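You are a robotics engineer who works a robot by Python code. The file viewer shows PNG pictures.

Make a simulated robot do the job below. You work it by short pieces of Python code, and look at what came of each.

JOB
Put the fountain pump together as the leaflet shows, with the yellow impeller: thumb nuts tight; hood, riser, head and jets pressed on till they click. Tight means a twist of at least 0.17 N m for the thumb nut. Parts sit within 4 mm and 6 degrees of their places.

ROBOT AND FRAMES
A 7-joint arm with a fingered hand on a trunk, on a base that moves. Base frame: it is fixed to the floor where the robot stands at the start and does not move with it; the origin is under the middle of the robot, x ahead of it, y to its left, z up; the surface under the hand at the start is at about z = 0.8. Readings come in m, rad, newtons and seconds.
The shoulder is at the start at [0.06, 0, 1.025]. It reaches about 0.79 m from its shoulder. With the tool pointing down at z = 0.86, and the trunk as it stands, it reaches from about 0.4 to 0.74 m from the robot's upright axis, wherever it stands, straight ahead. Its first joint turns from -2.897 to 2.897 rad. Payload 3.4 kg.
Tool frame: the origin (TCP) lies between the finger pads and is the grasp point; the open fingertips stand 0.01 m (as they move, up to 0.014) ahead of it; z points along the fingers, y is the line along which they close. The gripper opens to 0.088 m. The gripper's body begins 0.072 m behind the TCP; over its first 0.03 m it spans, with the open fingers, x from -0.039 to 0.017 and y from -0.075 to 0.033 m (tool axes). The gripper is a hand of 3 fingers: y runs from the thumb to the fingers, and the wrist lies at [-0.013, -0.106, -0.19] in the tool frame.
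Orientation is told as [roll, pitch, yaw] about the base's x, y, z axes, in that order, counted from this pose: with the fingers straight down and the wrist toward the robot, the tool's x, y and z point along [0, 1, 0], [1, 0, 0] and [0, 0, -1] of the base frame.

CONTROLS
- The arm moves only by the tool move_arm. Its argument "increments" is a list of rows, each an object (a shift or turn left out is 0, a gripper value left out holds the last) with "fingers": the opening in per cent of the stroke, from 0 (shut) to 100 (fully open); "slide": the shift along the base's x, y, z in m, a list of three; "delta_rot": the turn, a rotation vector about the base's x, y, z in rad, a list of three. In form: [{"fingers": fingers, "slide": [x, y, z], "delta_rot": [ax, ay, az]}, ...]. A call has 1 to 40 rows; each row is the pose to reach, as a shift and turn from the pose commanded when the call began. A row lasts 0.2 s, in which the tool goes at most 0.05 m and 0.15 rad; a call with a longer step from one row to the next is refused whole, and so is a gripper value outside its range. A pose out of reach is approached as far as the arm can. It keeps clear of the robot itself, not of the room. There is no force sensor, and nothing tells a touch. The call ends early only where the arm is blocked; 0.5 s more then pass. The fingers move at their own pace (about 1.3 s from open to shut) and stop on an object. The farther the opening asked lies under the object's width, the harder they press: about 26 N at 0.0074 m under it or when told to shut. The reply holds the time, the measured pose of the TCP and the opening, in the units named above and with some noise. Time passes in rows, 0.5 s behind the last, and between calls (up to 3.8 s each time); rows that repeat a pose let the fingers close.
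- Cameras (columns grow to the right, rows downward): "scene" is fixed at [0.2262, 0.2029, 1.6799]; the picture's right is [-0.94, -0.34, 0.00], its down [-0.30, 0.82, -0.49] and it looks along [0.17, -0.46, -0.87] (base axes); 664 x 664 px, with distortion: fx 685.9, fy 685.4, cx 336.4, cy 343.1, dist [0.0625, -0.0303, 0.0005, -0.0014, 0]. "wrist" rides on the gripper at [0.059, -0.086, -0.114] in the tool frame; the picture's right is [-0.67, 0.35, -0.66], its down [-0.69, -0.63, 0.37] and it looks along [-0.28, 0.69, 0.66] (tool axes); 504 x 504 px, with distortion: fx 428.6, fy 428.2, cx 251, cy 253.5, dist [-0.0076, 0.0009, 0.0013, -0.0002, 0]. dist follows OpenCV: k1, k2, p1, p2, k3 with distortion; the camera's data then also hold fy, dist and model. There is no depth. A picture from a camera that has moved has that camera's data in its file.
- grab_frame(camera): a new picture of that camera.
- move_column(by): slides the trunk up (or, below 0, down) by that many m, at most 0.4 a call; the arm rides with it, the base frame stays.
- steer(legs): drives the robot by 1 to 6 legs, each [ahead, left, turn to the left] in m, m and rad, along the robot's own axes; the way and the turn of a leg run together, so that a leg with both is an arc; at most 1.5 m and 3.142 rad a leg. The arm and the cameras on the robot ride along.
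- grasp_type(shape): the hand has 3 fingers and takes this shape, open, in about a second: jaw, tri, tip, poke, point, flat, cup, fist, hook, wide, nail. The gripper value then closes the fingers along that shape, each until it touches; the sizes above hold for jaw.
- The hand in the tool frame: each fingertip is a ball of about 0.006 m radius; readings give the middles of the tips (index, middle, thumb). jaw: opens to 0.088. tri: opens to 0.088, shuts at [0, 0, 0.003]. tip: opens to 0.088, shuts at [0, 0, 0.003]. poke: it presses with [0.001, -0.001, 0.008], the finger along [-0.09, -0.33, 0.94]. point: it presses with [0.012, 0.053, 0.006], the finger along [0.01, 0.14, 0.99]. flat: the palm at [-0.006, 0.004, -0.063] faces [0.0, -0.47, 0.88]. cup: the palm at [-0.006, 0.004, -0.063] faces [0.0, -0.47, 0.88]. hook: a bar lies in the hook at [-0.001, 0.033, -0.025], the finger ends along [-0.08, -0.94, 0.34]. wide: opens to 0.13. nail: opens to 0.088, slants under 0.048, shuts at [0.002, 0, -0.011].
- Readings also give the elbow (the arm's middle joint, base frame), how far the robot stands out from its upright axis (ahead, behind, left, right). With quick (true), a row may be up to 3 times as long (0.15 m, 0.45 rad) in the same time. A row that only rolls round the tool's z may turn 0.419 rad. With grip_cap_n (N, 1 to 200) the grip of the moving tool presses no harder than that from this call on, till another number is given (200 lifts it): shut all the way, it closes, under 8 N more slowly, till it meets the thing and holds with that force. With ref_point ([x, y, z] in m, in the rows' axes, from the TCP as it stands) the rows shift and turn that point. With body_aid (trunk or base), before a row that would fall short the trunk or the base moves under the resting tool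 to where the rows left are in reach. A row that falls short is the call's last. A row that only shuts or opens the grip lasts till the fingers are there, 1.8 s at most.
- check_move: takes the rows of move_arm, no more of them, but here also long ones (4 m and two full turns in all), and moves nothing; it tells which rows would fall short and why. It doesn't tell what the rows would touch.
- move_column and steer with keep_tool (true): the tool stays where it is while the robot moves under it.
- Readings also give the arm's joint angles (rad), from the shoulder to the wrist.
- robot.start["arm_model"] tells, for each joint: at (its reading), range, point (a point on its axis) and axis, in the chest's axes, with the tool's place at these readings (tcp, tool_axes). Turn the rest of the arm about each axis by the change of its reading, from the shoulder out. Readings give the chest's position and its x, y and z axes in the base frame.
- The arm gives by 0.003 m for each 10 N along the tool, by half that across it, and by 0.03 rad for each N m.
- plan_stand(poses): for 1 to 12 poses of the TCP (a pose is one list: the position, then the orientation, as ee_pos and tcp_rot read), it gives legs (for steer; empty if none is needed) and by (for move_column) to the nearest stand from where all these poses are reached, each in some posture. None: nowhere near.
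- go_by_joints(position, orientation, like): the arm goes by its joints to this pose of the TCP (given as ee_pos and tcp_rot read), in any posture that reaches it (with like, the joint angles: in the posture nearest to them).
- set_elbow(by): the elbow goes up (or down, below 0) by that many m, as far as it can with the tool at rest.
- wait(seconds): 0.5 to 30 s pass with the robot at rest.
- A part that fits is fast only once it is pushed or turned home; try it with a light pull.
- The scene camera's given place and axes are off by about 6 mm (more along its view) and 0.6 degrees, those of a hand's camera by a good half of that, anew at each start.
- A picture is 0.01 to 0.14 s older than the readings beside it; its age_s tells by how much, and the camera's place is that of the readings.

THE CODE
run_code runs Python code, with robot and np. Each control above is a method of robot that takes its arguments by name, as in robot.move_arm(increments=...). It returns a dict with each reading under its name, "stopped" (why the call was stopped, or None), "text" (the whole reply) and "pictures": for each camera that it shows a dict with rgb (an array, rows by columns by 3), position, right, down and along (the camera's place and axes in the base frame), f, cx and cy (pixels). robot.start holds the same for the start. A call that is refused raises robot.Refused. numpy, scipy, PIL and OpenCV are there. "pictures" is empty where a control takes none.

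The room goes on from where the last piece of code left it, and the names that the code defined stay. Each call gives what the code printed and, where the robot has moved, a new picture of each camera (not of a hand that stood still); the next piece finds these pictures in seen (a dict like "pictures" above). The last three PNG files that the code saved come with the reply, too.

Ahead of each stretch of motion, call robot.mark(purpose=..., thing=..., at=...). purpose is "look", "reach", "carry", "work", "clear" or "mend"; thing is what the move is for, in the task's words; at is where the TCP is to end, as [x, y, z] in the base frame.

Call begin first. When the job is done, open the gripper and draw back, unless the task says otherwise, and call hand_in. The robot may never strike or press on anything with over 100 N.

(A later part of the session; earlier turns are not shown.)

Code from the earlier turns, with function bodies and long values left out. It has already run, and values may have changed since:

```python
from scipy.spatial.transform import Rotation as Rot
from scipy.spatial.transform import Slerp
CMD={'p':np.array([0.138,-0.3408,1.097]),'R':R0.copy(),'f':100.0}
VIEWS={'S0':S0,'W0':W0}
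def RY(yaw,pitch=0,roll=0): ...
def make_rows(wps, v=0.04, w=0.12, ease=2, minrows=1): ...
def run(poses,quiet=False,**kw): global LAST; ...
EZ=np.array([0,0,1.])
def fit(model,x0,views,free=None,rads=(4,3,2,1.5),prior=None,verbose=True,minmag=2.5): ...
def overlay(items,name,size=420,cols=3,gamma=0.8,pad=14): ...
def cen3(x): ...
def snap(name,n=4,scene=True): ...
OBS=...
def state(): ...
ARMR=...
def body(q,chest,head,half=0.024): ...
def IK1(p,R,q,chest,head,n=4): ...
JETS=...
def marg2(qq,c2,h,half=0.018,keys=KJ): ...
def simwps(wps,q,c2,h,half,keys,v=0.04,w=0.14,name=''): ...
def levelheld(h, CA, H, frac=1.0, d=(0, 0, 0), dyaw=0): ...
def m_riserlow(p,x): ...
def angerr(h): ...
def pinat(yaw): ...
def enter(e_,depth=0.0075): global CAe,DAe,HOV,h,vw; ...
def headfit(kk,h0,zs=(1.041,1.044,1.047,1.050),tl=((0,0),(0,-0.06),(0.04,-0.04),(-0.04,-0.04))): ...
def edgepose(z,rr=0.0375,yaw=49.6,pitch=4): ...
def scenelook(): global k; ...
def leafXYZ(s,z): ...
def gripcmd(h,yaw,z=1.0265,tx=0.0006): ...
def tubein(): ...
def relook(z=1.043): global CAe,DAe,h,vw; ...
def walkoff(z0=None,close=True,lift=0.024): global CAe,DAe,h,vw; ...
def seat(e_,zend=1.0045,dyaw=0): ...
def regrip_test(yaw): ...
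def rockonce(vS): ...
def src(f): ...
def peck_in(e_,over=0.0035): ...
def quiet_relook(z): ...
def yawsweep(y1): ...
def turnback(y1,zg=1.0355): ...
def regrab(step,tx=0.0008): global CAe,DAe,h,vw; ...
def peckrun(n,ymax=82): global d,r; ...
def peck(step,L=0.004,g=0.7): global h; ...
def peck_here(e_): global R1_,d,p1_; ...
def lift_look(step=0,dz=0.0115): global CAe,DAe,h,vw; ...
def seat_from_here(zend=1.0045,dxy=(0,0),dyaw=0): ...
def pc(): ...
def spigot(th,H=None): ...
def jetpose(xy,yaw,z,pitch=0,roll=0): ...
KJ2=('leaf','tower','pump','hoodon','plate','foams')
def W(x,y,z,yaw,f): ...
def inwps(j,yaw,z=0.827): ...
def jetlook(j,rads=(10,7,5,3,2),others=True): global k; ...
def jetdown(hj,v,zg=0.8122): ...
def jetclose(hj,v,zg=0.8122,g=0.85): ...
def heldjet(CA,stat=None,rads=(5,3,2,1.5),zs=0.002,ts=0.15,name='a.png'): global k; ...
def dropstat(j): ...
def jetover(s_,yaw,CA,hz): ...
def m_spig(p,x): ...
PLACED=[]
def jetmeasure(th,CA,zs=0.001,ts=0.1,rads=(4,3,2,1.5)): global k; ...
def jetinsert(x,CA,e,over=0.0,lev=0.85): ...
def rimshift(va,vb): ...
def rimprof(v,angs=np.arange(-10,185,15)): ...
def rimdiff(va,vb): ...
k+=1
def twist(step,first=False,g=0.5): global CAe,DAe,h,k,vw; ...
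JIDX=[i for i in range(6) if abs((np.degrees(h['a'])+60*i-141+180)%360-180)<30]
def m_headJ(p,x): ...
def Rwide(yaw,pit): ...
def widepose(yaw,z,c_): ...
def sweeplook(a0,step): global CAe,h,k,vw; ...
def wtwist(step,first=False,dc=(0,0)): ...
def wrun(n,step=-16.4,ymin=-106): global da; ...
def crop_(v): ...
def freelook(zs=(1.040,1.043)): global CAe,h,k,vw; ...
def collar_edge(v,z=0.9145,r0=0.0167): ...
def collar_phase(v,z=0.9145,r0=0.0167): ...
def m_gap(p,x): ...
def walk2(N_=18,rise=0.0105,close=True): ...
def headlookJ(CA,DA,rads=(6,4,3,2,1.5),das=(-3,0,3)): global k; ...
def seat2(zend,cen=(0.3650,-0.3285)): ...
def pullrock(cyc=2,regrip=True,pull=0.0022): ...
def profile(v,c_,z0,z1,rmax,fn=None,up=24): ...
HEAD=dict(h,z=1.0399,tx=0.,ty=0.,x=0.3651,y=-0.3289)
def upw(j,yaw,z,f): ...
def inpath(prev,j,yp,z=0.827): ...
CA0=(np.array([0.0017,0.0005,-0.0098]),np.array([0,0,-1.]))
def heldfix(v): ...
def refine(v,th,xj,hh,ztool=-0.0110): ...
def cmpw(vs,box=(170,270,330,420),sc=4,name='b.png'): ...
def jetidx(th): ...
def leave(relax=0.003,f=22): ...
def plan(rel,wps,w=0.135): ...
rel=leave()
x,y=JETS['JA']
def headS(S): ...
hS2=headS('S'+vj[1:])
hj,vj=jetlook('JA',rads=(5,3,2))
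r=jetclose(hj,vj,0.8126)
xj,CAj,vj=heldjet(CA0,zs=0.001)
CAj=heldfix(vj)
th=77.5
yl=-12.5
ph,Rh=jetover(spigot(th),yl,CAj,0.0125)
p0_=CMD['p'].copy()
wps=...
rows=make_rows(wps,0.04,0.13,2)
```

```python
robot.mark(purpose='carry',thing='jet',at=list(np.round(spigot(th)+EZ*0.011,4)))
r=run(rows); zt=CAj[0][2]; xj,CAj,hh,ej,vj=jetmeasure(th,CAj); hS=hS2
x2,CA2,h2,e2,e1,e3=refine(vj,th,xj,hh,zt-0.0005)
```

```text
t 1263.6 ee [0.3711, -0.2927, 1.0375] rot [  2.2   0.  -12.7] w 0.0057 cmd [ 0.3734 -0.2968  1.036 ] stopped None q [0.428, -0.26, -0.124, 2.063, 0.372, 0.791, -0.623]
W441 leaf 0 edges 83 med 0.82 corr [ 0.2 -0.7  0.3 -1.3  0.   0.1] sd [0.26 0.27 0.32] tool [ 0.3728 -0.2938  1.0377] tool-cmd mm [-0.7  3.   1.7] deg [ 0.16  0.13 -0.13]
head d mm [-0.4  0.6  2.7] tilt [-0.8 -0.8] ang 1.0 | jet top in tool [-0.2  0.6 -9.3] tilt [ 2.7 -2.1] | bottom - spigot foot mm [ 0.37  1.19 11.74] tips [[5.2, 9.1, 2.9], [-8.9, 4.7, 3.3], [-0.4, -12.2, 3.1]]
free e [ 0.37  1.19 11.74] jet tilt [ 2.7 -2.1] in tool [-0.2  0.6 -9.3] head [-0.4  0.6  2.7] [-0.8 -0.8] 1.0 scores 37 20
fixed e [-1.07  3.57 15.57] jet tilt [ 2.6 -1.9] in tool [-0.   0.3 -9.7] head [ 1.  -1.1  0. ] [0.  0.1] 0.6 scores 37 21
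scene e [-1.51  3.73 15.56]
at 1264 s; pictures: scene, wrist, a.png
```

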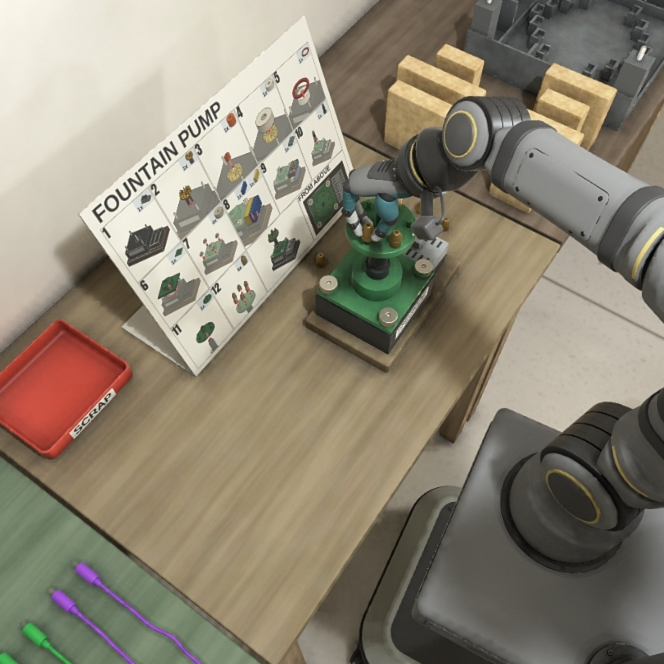

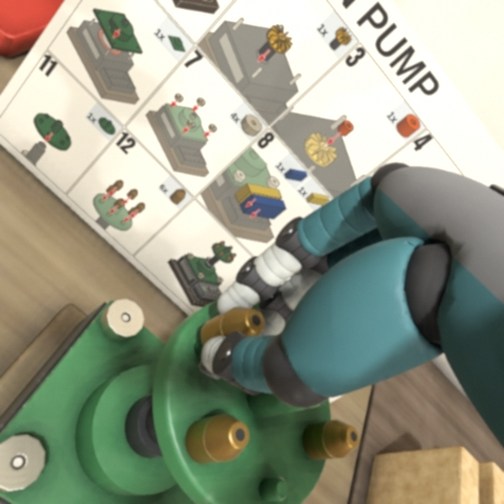

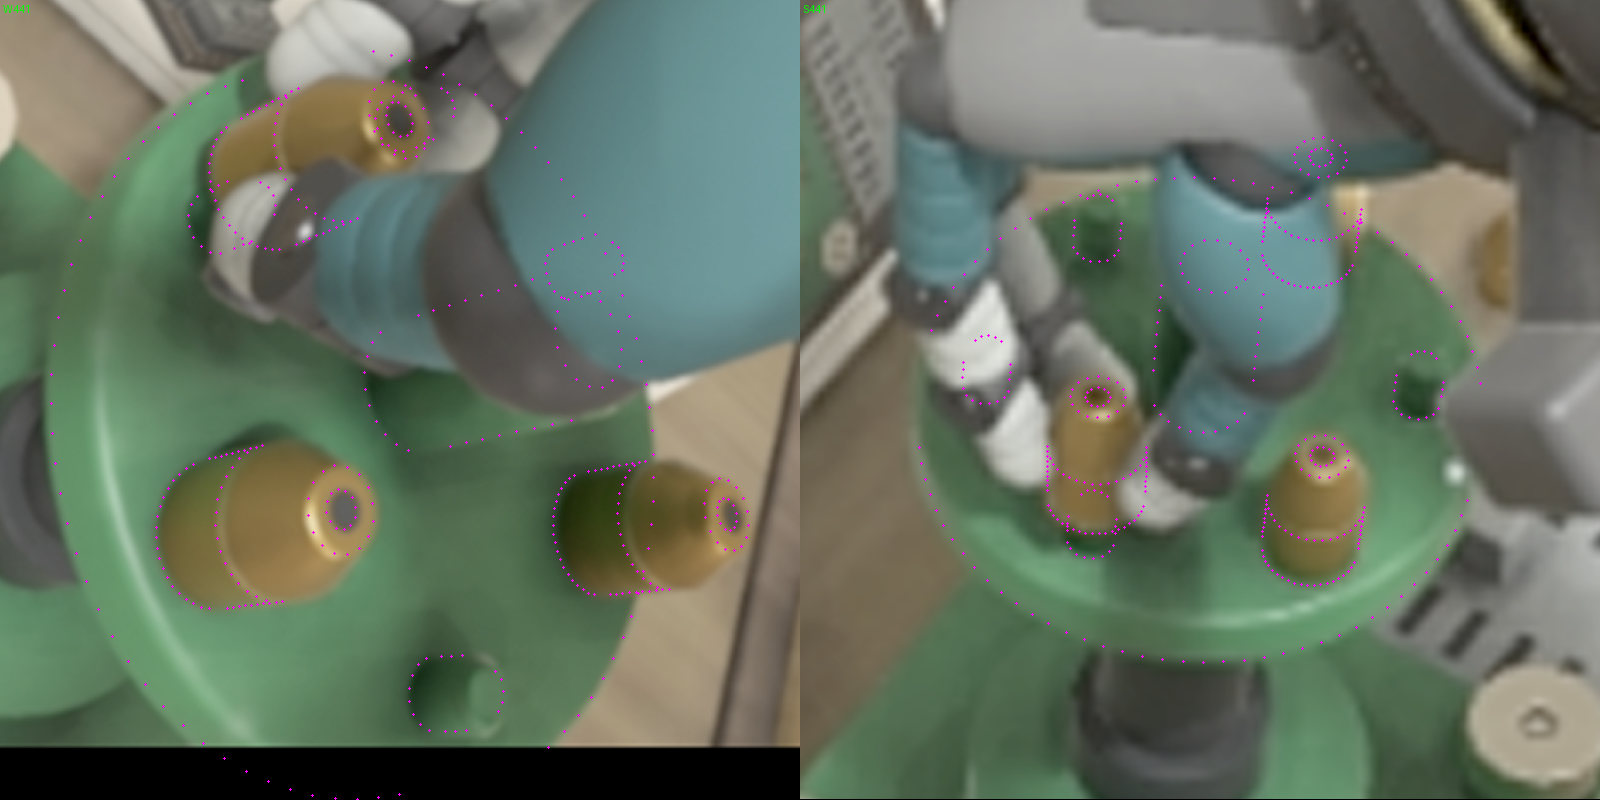

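```python
def approach(x,CA,e,hz=0.0108,lev=0.85):
    p1,R1=levelheld(x,CA,0.022,lev,d=(-e[0],-e[1],0)); dz=e[2]-hz
    return run([(p1-EZ*dz*0.5,R1,0),(p1-EZ*dz,R1,0)],quiet=True)
r=approach(x2,CA2,np.array([-0.0011,0.0033,0.0154])); print(r['ee_pos'],CMD['p'])
xj,CAj,hh,ej,vj=jetmeasure(th,CA2); x2,CA2,h2,e2,e1,e3=refine(vj,th,xj,hh,zt-0.0005)
```

```text
[0.3719, -0.2979, 1.0326] [ 0.3741 -0.2997  1.0314]
W442 leaf 0 edges 75 med 0.71 corr [ 0.1 -0.3  0.2 -0.8  0.1 -0.1] sd [0.25 0.27 0.3 ] tool [ 0.3729 -0.2986  1.0326] tool-cmd mm [-1.1  1.2  1.2] deg [ 0.26  0.04 -0.19]
head d mm [-0.1  0.3  2.1] tilt [-0.2 -0.9] ang 0.9 | jet top in tool [-0.   0.3 -9.7] tilt [-1.1  0.8] | bottom - spigot foot mm [ 1.27 -3.89  7.77] tips [[5.2, 9.1, 2.9], [-8.9, 4.7, 3.3], [-0.4, -12.2, 3.1]]
free e [ 1.27 -3.89  7.77] jet tilt [-1.1  0.8] in tool [-0.   0.3 -9.7] head [-0.1  0.3  2.1] [-0.2 -0.9] 0.9 scores 33 21
fixed e [ 0.81 -2.93  9.83] jet tilt [-1.3  0.9] in tool [ 0.   0.2 -9.7] head [ 0.9 -0.8  0. ] [ 1.  -1.2] 0.7 scores 33 21
scene e [-0.46 -1.46 10.47]
at 1264 s; pictures: scene, wrist, a.png
```

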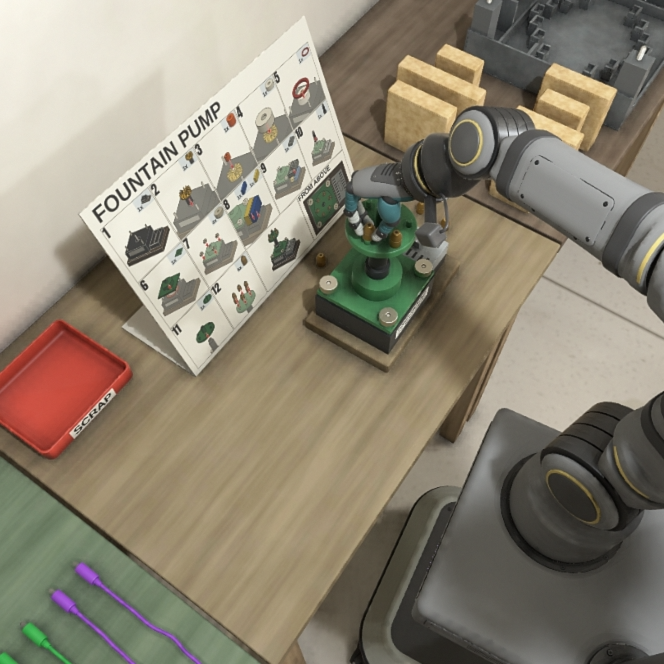

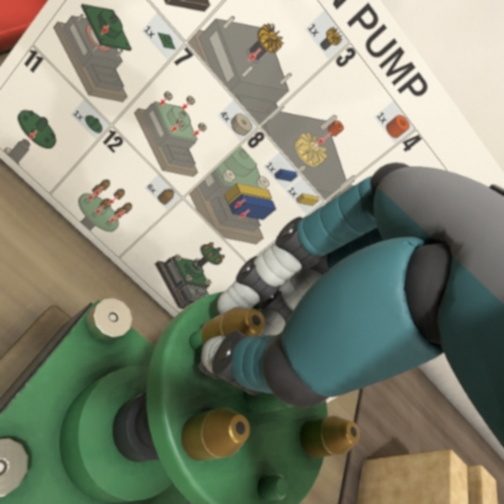

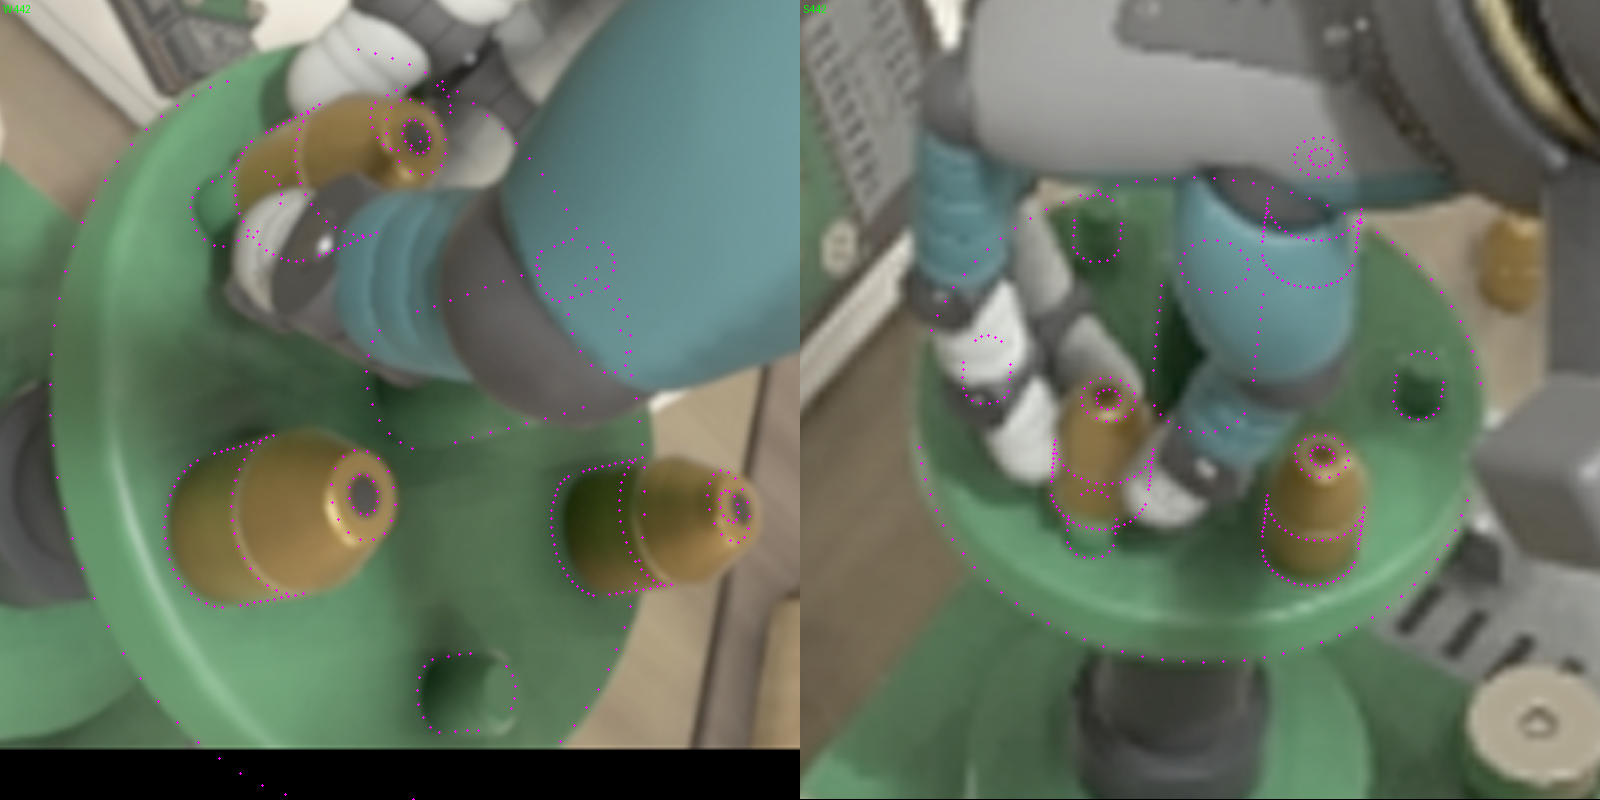

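```python
r=approach(x2,CA2,np.array([0.0002,-0.0020,0.0102]),hz=0.0098,lev=0.6); print(r['ee_pos'],CMD['p'])
xj,CAj,hh,ej,vj=jetmeasure(th,CA2); x2,CA2,h2,e2,e1,e3=refine(vj,th,xj,hh,zt-0.0005)
```

```text
[0.3723, -0.2957, 1.0316] [ 0.374  -0.2978  1.031 ]
W443 leaf 0 edges 72 med 0.57 corr [ 0.6 -0.4  0.5 -1.  -0.5  0.1] sd [0.25 0.27 0.3 ] tool [ 0.373  -0.297   1.0318] tool-cmd mm [-1.   0.8  0.7] deg [-0.03 -0.17 -0.23]
head d mm [-0.1  0.3  2.7] tilt [-0.1 -1.2] ang 0.8 | jet top in tool [-0.   0.3 -9.7] tilt [ 0.3 -0.1] | bottom - spigot foot mm [ 0.85 -2.23  6.15] tips [[5.2, 9.1, 2.9], [-8.9, 4.7, 3.3], [-0.4, -12.2, 3.1]]
free e [ 0.85 -2.23  6.15] jet tilt [ 0.3 -0.1] in tool [-0.   0.3 -9.7] head [-0.1  0.3  2.7] [-0.1 -1.2] 0.8 scores 36 19
fixed e [ 0.1  -1.15  8.65] jet tilt [ 0.3 -0.2] in tool [-0.   0.3 -9.7] head [ 1.3 -1.   0. ] [ 0.9 -1.7] 0.9 scores 35 19
scene e [-0.79  0.14  9.62]
at 1265 s; pictures: scene, wrist, a.png
```

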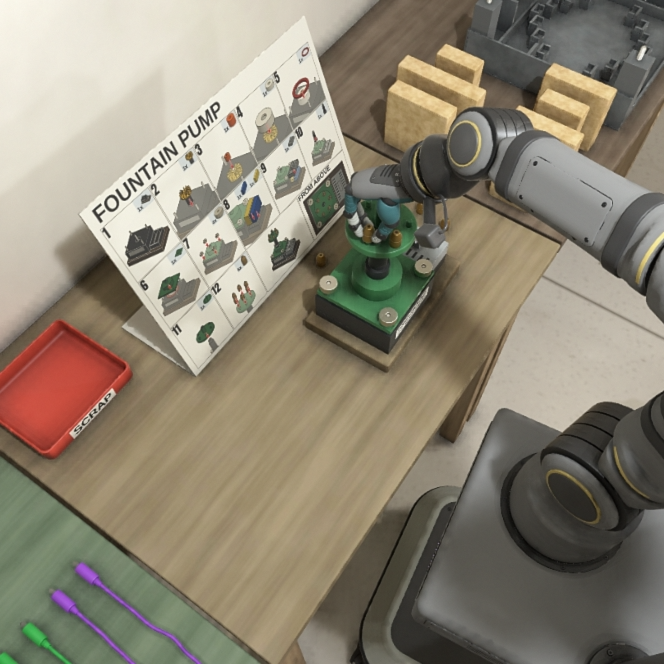

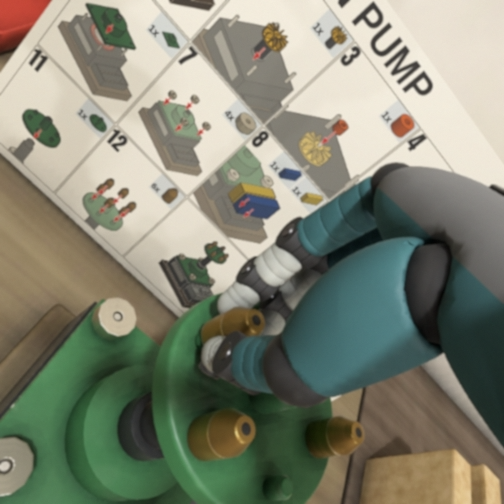

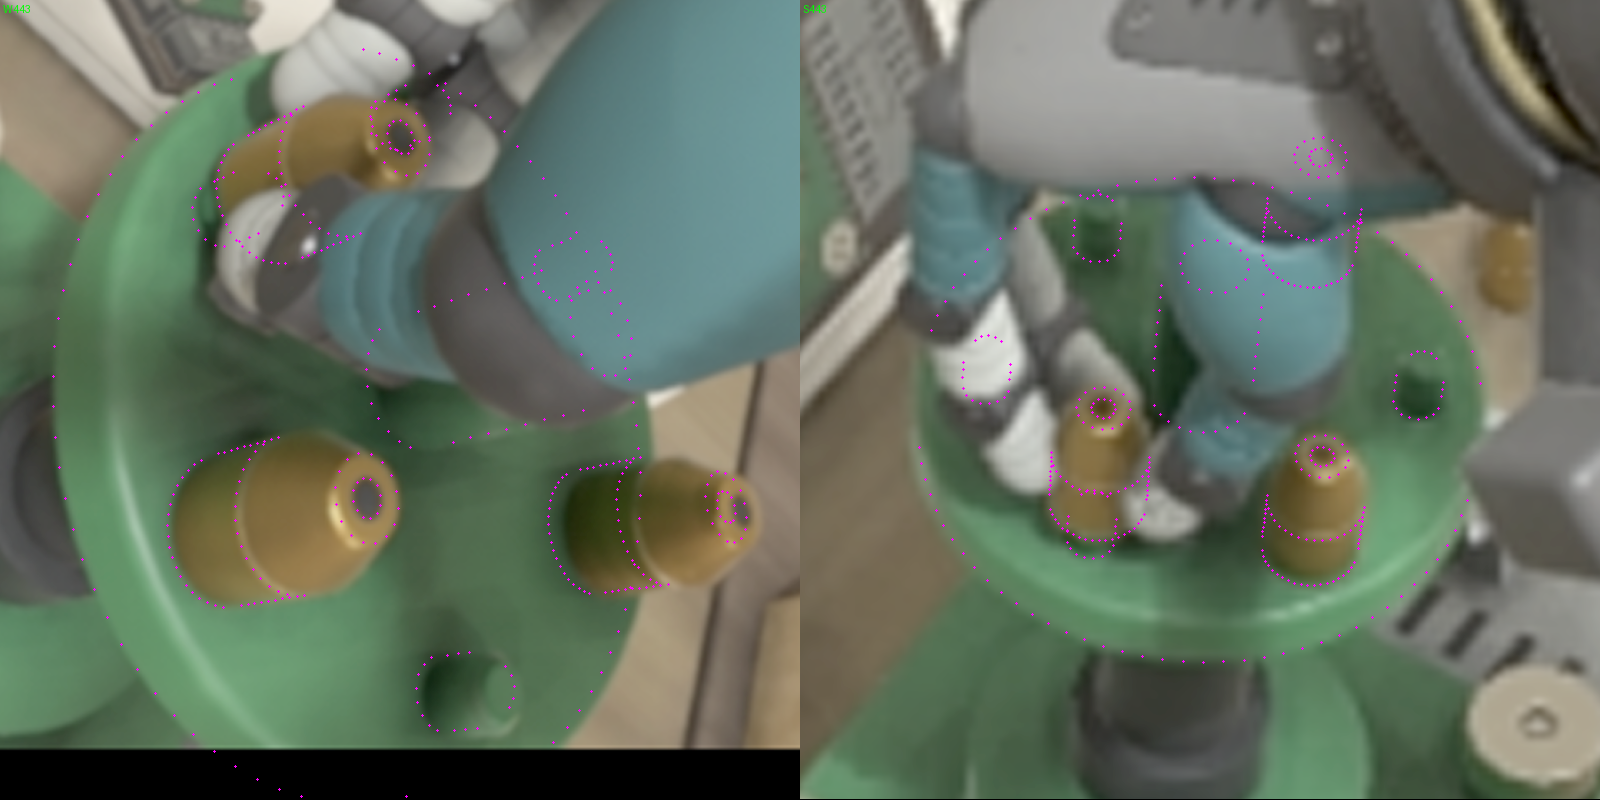

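```python
p0_,Rc=CMD['p']+np.array([0.0002,0.0006,0]),CMD['R']
r=run([(p0_-EZ*0.002,Rc,0),(p0_-EZ*0.005,Rc,0),(p0_-EZ*0.008,Rc,0)],quiet=True); print('F',round((r['ee_pos'][2]-CMD['p'][2])/0.0003,1),r['ee_pos'],CMD['p'])
xj,CAj,hh,ej,vj=jetmeasure(th,CA2); x2,CA2,h2,e2,e1,e3=refine(vj,th,xj,hh,zt-0.0005); v0=vj
```

```text
F 2.6 [0.3718, -0.2953, 1.0238] [ 0.3742 -0.2972  1.023 ]
W444 leaf 0 edges 77 med 0.54 corr [ 0.6 -0.8  0.7 -1.4 -0.4 -0. ] sd [0.24 0.26 0.28] tool [ 0.3731 -0.297   1.0243] tool-cmd mm [-1.1  0.3  1.2] deg [ 0.01 -0.14 -0.22]
head d mm [-0.6  0.7  3.1] tilt [-1.1 -1.1] ang 1.3 | jet top in tool [  0.3  -0.5 -10.9] tilt [ 0.1 -0.6] | bottom - spigot foot mm [ 0.74 -1.91 -0.61] tips [[5.2, 9.1, 2.9], [-8.9, 4.7, 3.3], [0.1, -10.8, 2.6]]
free e [ 0.74 -1.91 -0.61] jet tilt [ 0.1 -0.6] in tool [  0.3  -0.5 -10.9] head [-0.6  0.7  3.1] [-1.1 -1.1] 1.3 scores 35 22
fixed e [-0.06 -0.67  1.55] jet tilt [ 0.7 -1.4] in tool [-0.3  0.6 -9.7] head [-0.8 -0.5  0. ] [-3.4 -0.1] 0.5 scores 33 22
scene e [-0.58  0.21  2.15]
at 1266 s; pictures: scene, wrist, a.png
```

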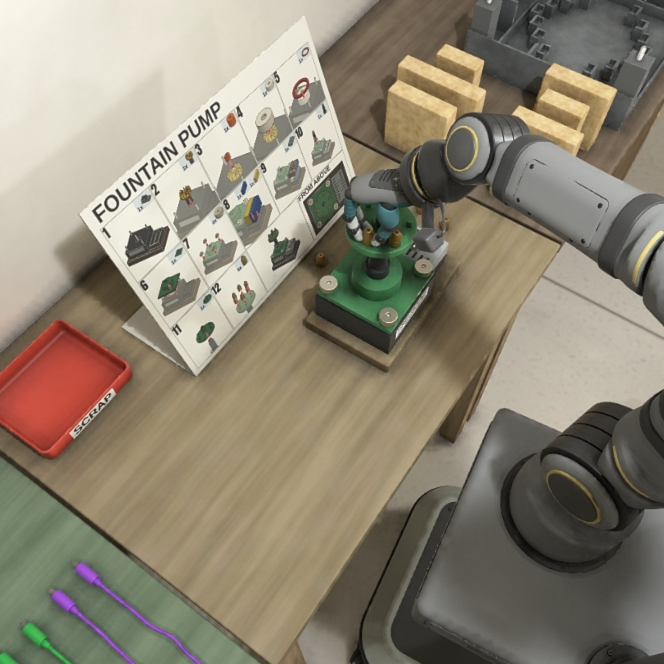

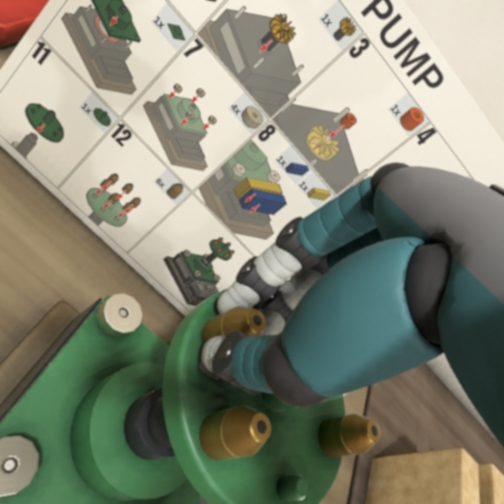

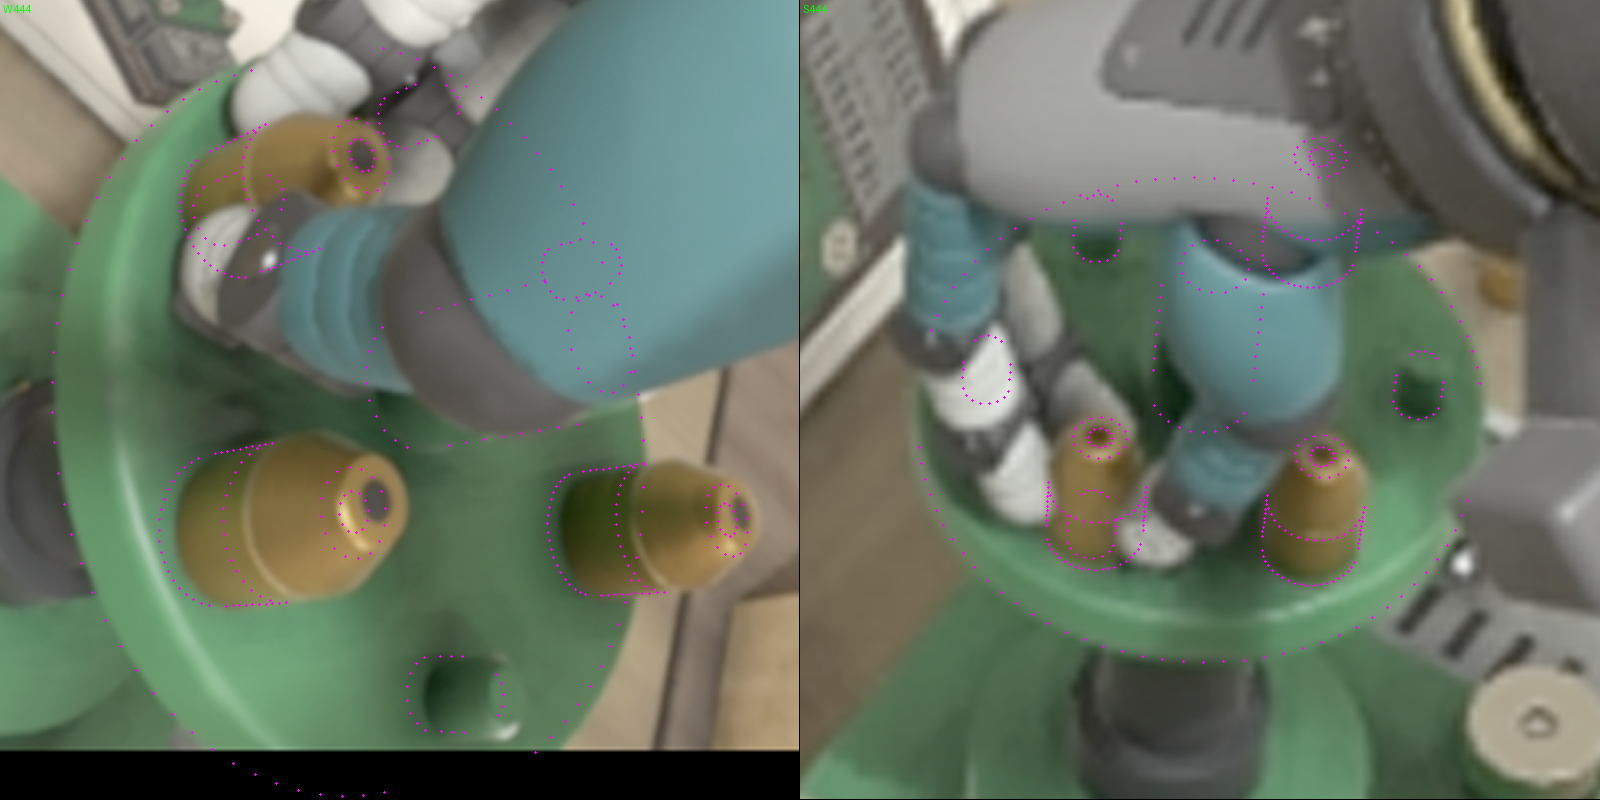

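```python
def quick():
    global k
    kk=str(k); k+=1; snap(kk,n=6); return 'W'+kk
def press(d):
    p0_,Rc=CMD['p'].copy(),CMD['R']; r=run([(p0_-EZ*d*0.55,Rc,0),(p0_-EZ*d,Rc,0)],quiet=True); v=quick(); z=np.mean([r['ee_pos'][2],VIEWS[v]['rd']['ee_pos'][2]])
    print(v,'F',round((z-CMD['p'][2])/0.0003,1),'z',round(z,4),'cmd',round(CMD['p'][2],4),rimdiff('S430','S'+v[1:])); return v,z
robot.mark(purpose='work',thing='jet',at=list(np.round(spigot(th)+EZ*0.011,4)))
vP,zP=press(0.006)
vQ,zQ=press(-(zP+0.0038-CMD['p'][2]))
cmpw([v0,vP,vQ],(150,270,290,460))
```

```text
W445 F 8.2 z 1.0195 cmd 1.017 [ 2.   0.3 -1.3  2.   0.9  0.2  0.4  0.3  0.4  0.8 -1.2 -0.4  0.1]
W446 F -5.3 z 1.0217 cmd 1.0233 [ 2.   2.  -1.7  1.9  0.6  0.1  0.2  0.2  0.3  0.6 -1.2 -0.4  0. ]
at 1267 s; pictures: scene, wrist, b.png
```

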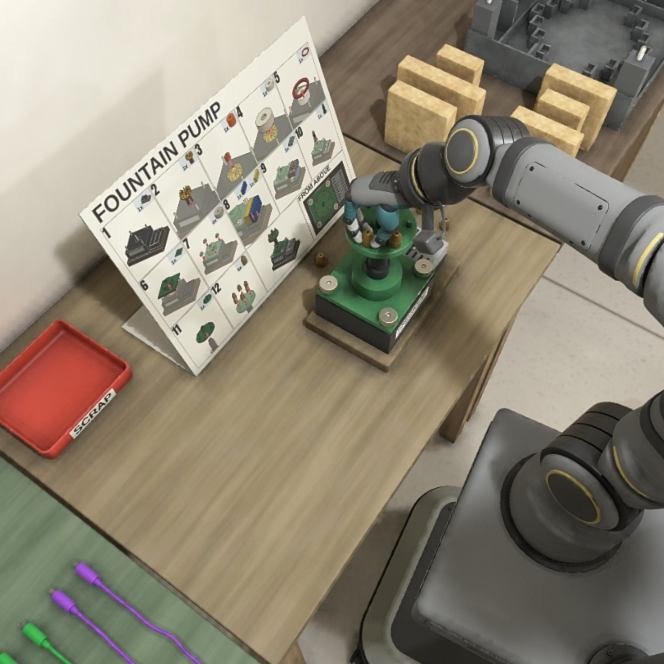

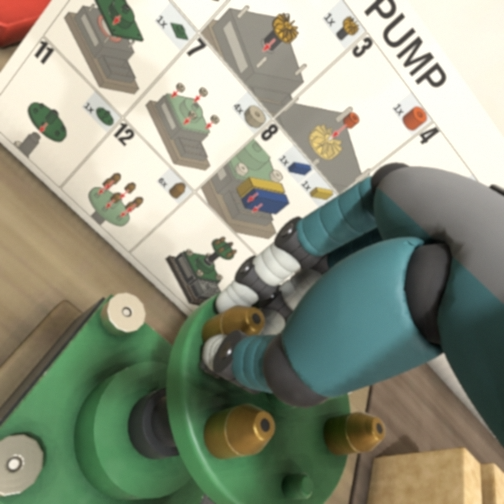

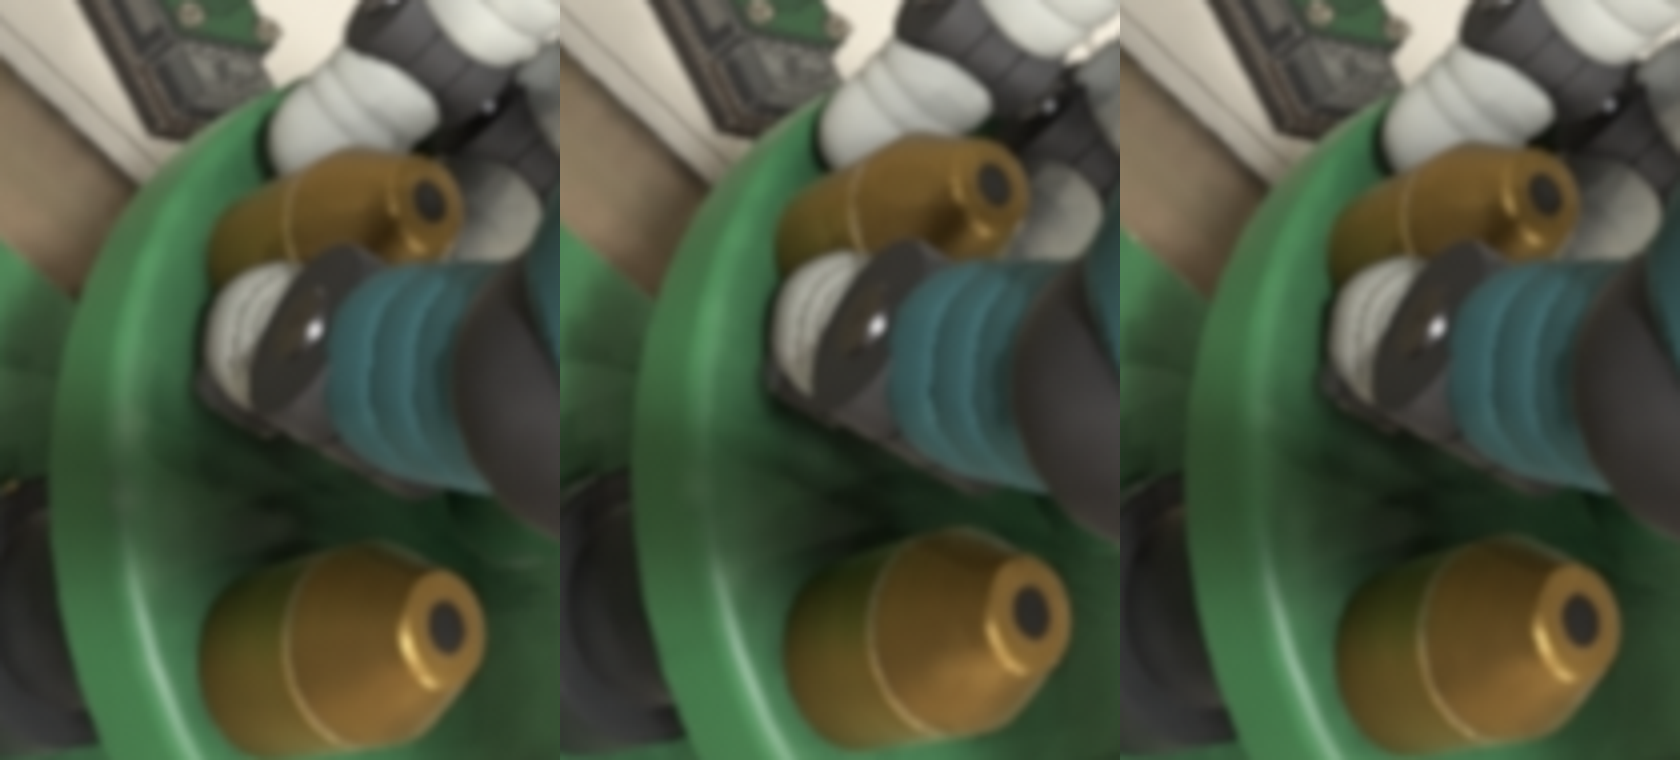

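```python
vR,zR=press(-0.0018); cmpw([vP,vQ,vR],(150,270,290,460))
```

```text
W447 F -3.7 z 1.024 cmd 1.0251 [ 1.1  2.   2.   1.4 -0.6 -1.  -1.  -0.8 -0.8 -0.1 -1.9 -0.6  0. ]
at 1268 s; pictures: scene, wrist, b.png
```

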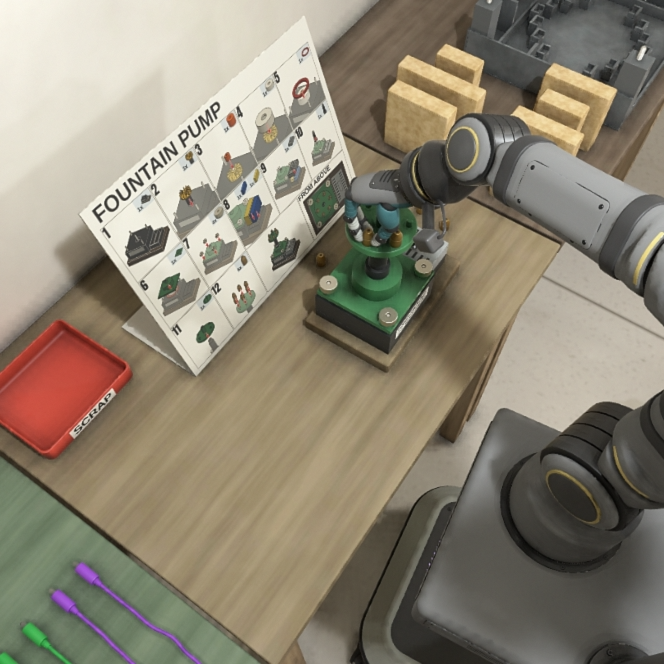

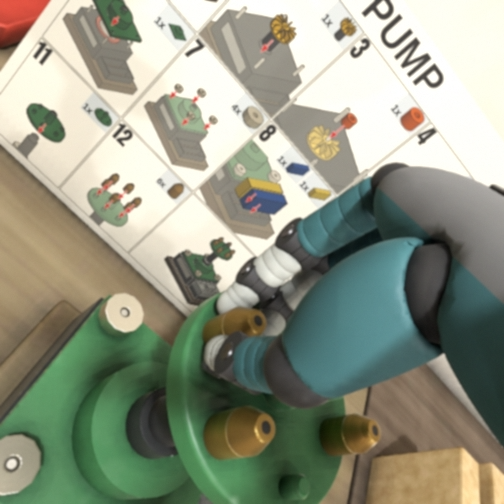

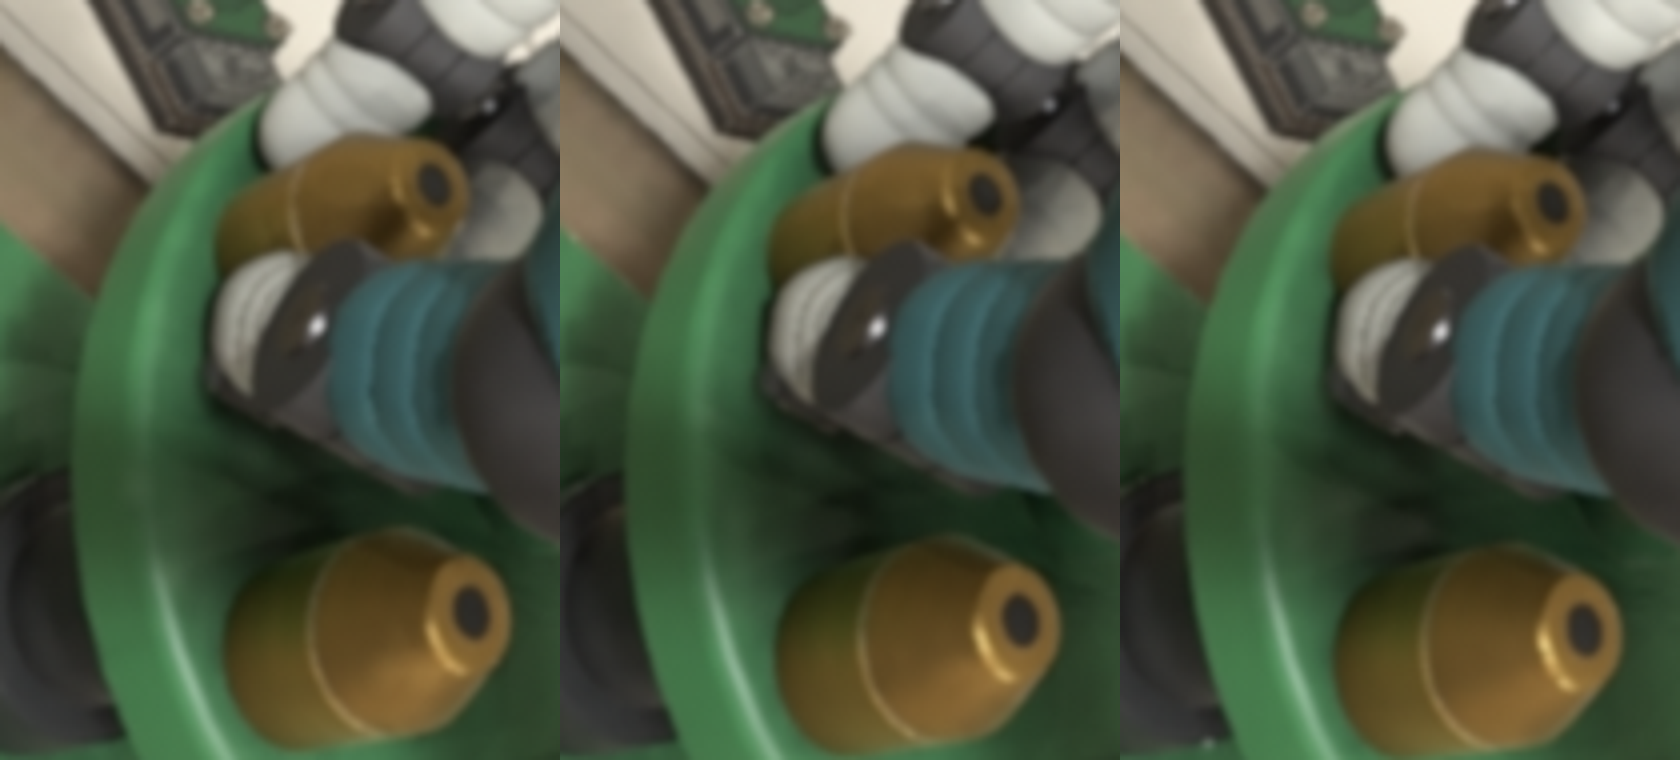

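```python
vP2,zP2=press(0.0085)
JIDX.append(jetidx(77.5)); PLACED.append(spigot(77.5)); print(JIDX)
rel=leave(relax=-(zP2+0.0003-CMD['p'][2])); rel[-1]=(rel[1][0]+EZ*0.010,rel[1][1],22); p0_=CMD['p']; x,y=JETS['JB']; yp=-95
wps=[W(p0_[0],p0_[1],1.052,-12.5,24),W(0.405,-0.315,1.07,-45,29),W(0.450,-0.365,1.04,-80,29),W(x-0.006,y+0.002,0.97,-94,29),(np.array([x,y,0.90]),RY(yp),29)]
rows,ok=plan(rel,wps)
simwps([rel[-1]]+wps+inwps('JB',yp,0.8122)[1:],*state(),0.019,KJ2)
```

```text
W448 F 15.3 z 1.0212 cmd 1.0166 [ 2.   2.  -1.5  1.9  0.6  0.1  0.2  0.2  0.2  0.5 -1.3 -0.5  0.1]
[2, 0, 5]
every row is in reach 15
 14 {'arm': (27, 'tower', 14), 'body': (23, 'tower', 14), 'fing': (-3, 'tower', 1)} lim 0.5 q6 0.77 step 0.25 [ 0.5   0.56  0.3   1.53 -0.92  1.07  1.75]
 17 {'arm': (7, 'tower', 17), 'body': (12, 'leaf', 17), 'fing': (-4, 'tower', 1)} lim 0.5 q6 0.76 step 0.23 [ 0.45  0.72  0.24  1.59 -1.04  0.93  1.94]
at 1269 s; pictures: scene, wrist
```

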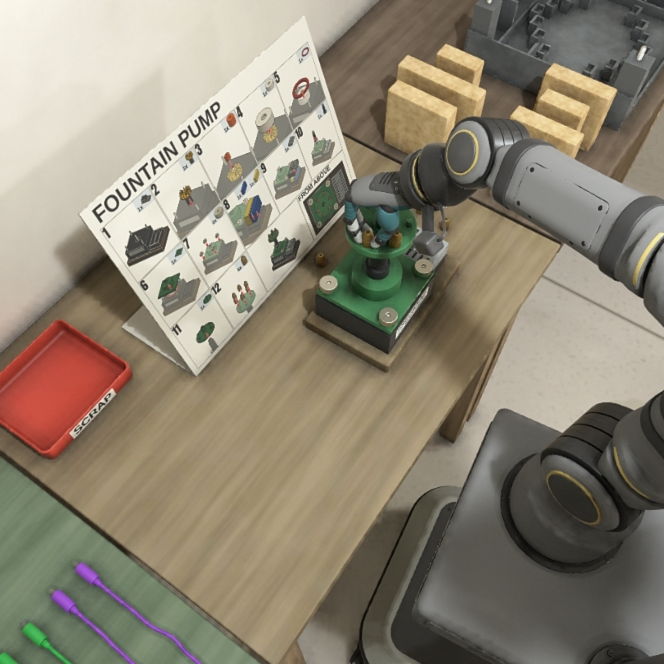

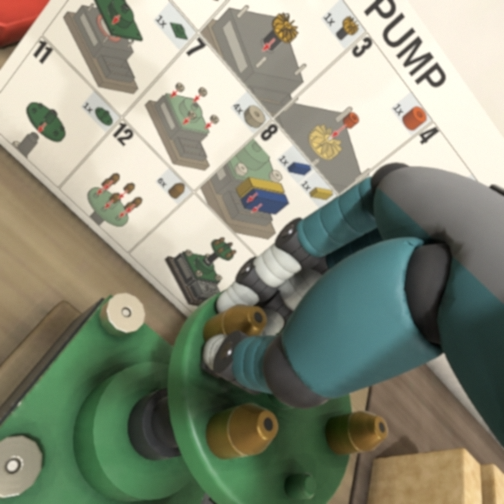

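```python
print(ARMR)
import io,contextlib
def simq(wps,half=0.019):
    with contextlib.redirect_stdout(io.StringIO()): return simwps(wps,*state(),half,KJ2)
q_=simq([rel[-1]]+wps+inwps('JB',yp,0.8122)[1:]); _,c2,hd=state()
B,r_,t_,Rt_,P_=body(q_,c2,hd,0.019); d_=OBS['tower'](B)-r_; ii=np.argsort(d_)[:5]; print(ii,np.round(B[ii],3),r_[ii],np.round(1000*d_[ii])); d_=OBS['leaf'](B)-r_; ii=np.argsort(d_)[:5]; print(ii,np.round(B[ii],3),r_[ii],np.round(1000*d_[ii]))
res=[]
for yw in (-100,-95,-90,-85,-80):
  for pit in (-5,0,5,10):
    for rol in (-10,-5,0,5,10):
        pz,Rz=jetpose(JETS['JB'],yw,0.8122,pit,rol); qq=q_.copy()
        for f_ in (0.33,0.66,1): qq=IK1(pz,Slerp([0,1],Rot.from_matrix([Rt_,Rz]))(f_).as_matrix(),qq,c2,hd)
        o=marg2(qq,c2,hd,0.019,KJ2); res.append((min(v[0] for v in o.values()),yw,pit,rol,o))
res.sort(key=lambda a:-a[0])
for a in res[:12]: print(a)
```

```text
[0.06   0.056  0.052  0.046  0.045  0.044  0.043  0.042  0.048  0.048  0.048  0.042  0.0412 0.0404 0.0396 0.0388 0.038  0.036  0.0357 0.0354 0.0351 0.0348
 0.0345 0.0342 0.0338 0.0335 0.0332 0.0329 0.0326 0.0323 0.032  0.036  0.036  0.036  0.033  0.0323 0.0317 0.031 ]
[25 26 24 27 28] [[ 0.408 -0.267  1.055]
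 [ 0.42  -0.27   1.044]
 [ 0.396 -0.263  1.066]
 [ 0.432 -0.273  1.034]
 [ 0.444 -0.276  1.023]] [0.0335 0.0332 0.0338 0.0329 0.0326] [ 7.  8. 12. 13. 19.]
[72 53 73 52 51] [[ 0.537 -0.308  0.926]
 [ 0.475 -0.408  0.809]
 [ 0.544 -0.297  0.938]
 [ 0.475 -0.412  0.817]
 [ 0.476 -0.416  0.825]] [0.015  0.0065 0.015  0.0069 0.0072] [12. 13. 13. 14. 15.]
(11, -95, -5, 0, {'arm': (17, 'tower'), 'body': (11, 'leaf'), 'fing': (13, 'leaf')})
(10, -90, -5, 0, {'arm': (13, 'tower'), 'body': (10, 'pump'), 'fing': (12, 'leaf')})
(10, -85, -5, -5, {'arm': (14, 'tower'), 'body': (14, 'pump'), 'fing': (10, 'leaf')})
(9, -90, 0, -5, {'arm': (9, 'tower'), 'body': (9, 'leaf'), 'fing': (11, 'leaf')})
(8, -100, -5, 5, {'arm': (15, 'pump'), 'body': (8, 'pump'), 'fing': (15, 'leaf')})
(8, -90, -5, -5, {'arm': (18, 'tower'), 'body': (8, 'leaf'), 'fing': (12, 'leaf')})
(8, -80, -5, -5, {'arm': (10, 'tower'), 'body': (11, 'pump'), 'fing': (8, 'leaf')})
(7, -95, 0, 0, {'arm': (7, 'tower'), 'body': (12, 'leaf'), 'fing': (13, 'leaf')})
(7, -85, -5, -10, {'arm': (21, 'tower'), 'body': (7, 'leaf'), 'fing': (8, 'leaf')})
(7, -85, -5, 0, {'arm': (8, 'tower'), 'body': (7, 'pump'), 'fing': (11, 'leaf')})
(6, -100, 0, 5, {'arm': (6, 'tower'), 'body': (11, 'pump'), 'fing': (14, 'leaf')})
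(6, -85, 0, -10, {'arm': (12, 'tower'), 'body': (7, 'leaf'), 'fing': (6, 'leaf')})
at 1269 s; pictures: none, as the robot has not moved
```

```python
for a in [(-93,-5,-1),(-92,-5,-2),(-90,-5,-2),(-93,-4,-1),(-88,-5,-3)]:
    pz,Rz=jetpose(JETS['JB'],a[0],0.8122,a[1],a[2]); qq=IK1(pz,Rz,q_,c2,hd); print(a,marg2(qq,c2,hd,0.019,KJ2))
YB=(-90,-5,-2); pB,RB=jetpose(JETS['JB'],YB[0],0.90,YB[1],YB[2])
wps=[W(p0_[0],p0_[1],1.052,-12.5,24),W(0.405,-0.315,1.07,-45,29),(np.array([0.450,-0.365,1.04]),RY(-76,-3,-1),29),(np.array([x-0.005,y+0.002,0.97]),RY(-89,-5,-2),29),(pB,RB,29)]
rows,ok=plan(rel,wps)
if ok:
    robot.mark(purpose='clear',thing='jet',at=list(np.round(rel[-1][0],4))); r=run(rel,quiet=True)
    robot.mark(purpose='reach',thing='jet',at=[x,y,0.812]); r=run(rows)
    print(marg2(*state(),0.019,KJ2)); simwps([jetpose(JETS['JB'],YB[0],0.8122,YB[1],YB[2])+(29,)],*state(),0.019,KJ2)
    hj,vj=jetlook('JB'); hS2=headS('S'+vj[1:])
```

```text
(-93, -5, -1) {'arm': (16, 'tower'), 'body': (12, 'leaf'), 'fing': (13, 'leaf')}
(-92, -5, -2) {'arm': (17, 'tower'), 'body': (11, 'leaf'), 'fing': (13, 'leaf')}
(-90, -5, -2) {'arm': (15, 'tower'), 'body': (13, 'pump'), 'fing': (12, 'leaf')}
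(-93, -4, -1) {'arm': (14, 'tower'), 'body': (12, 'leaf'), 'fing': (13, 'leaf')}
(-88, -5, -3) {'arm': (14, 'tower'), 'body': (13, 'pump'), 'fing': (11, 'leaf')}
every row is in reach 14
 14 {'arm': (25, 'tower', 14), 'body': (20, 'tower', 14), 'fing': (-4, 'tower', 1)} lim 0.5 q6 0.76 step 0.24 [ 0.49  0.54  0.32  1.6  -1.04  1.06  1.78]
t 1273.8 ee [0.4715, -0.3844, 0.9007] rot [ -1.8  -5.1 -90.2] w 0.0254 cmd [ 0.4712 -0.3888  0.9001] stopped None q [0.483, 0.534, 0.325, 1.609, -1.044, 1.068, 1.794]
{'arm': (26, 'tower'), 'body': (20, 'tower'), 'fing': (43, 'pump')}
 4 {'arm': (13, 'tower', 4), 'body': (13, 'pump', 4), 'fing': (12, 'leaf', 4)} lim 0.92 q6 0.95 step 0.07 [ 0.44  0.71  0.26  1.64 -1.18  0.95  2.  ]
W449 leaf 0 edges 17 med 0.83 corr [-0.4  0.9  0.1  0.9  0.2 -0.3] sd [0.31 0.37 0.67] tool [ 0.4703 -0.3854  0.9003] tool-cmd mm [-0.9  3.4  0.2] deg [-0.03  0.02 -0.21]
{'x': (0.4727, 0.0), 'y': (-0.3876, 0.0)} n 78 med 0.2
jet in tool [ 5.1 -4.7 78. ]
head [ 0.3654 -0.3279  1.0399] [ 1.  -2.2] 1.1 [ 0.7 -0.3 -1.9  2.   2.   1.4  2.   0.1  0.2 -2.   0.2  0.5  0.8]
at 1274 s; pictures: scene, wrist, a.png, b.png
```

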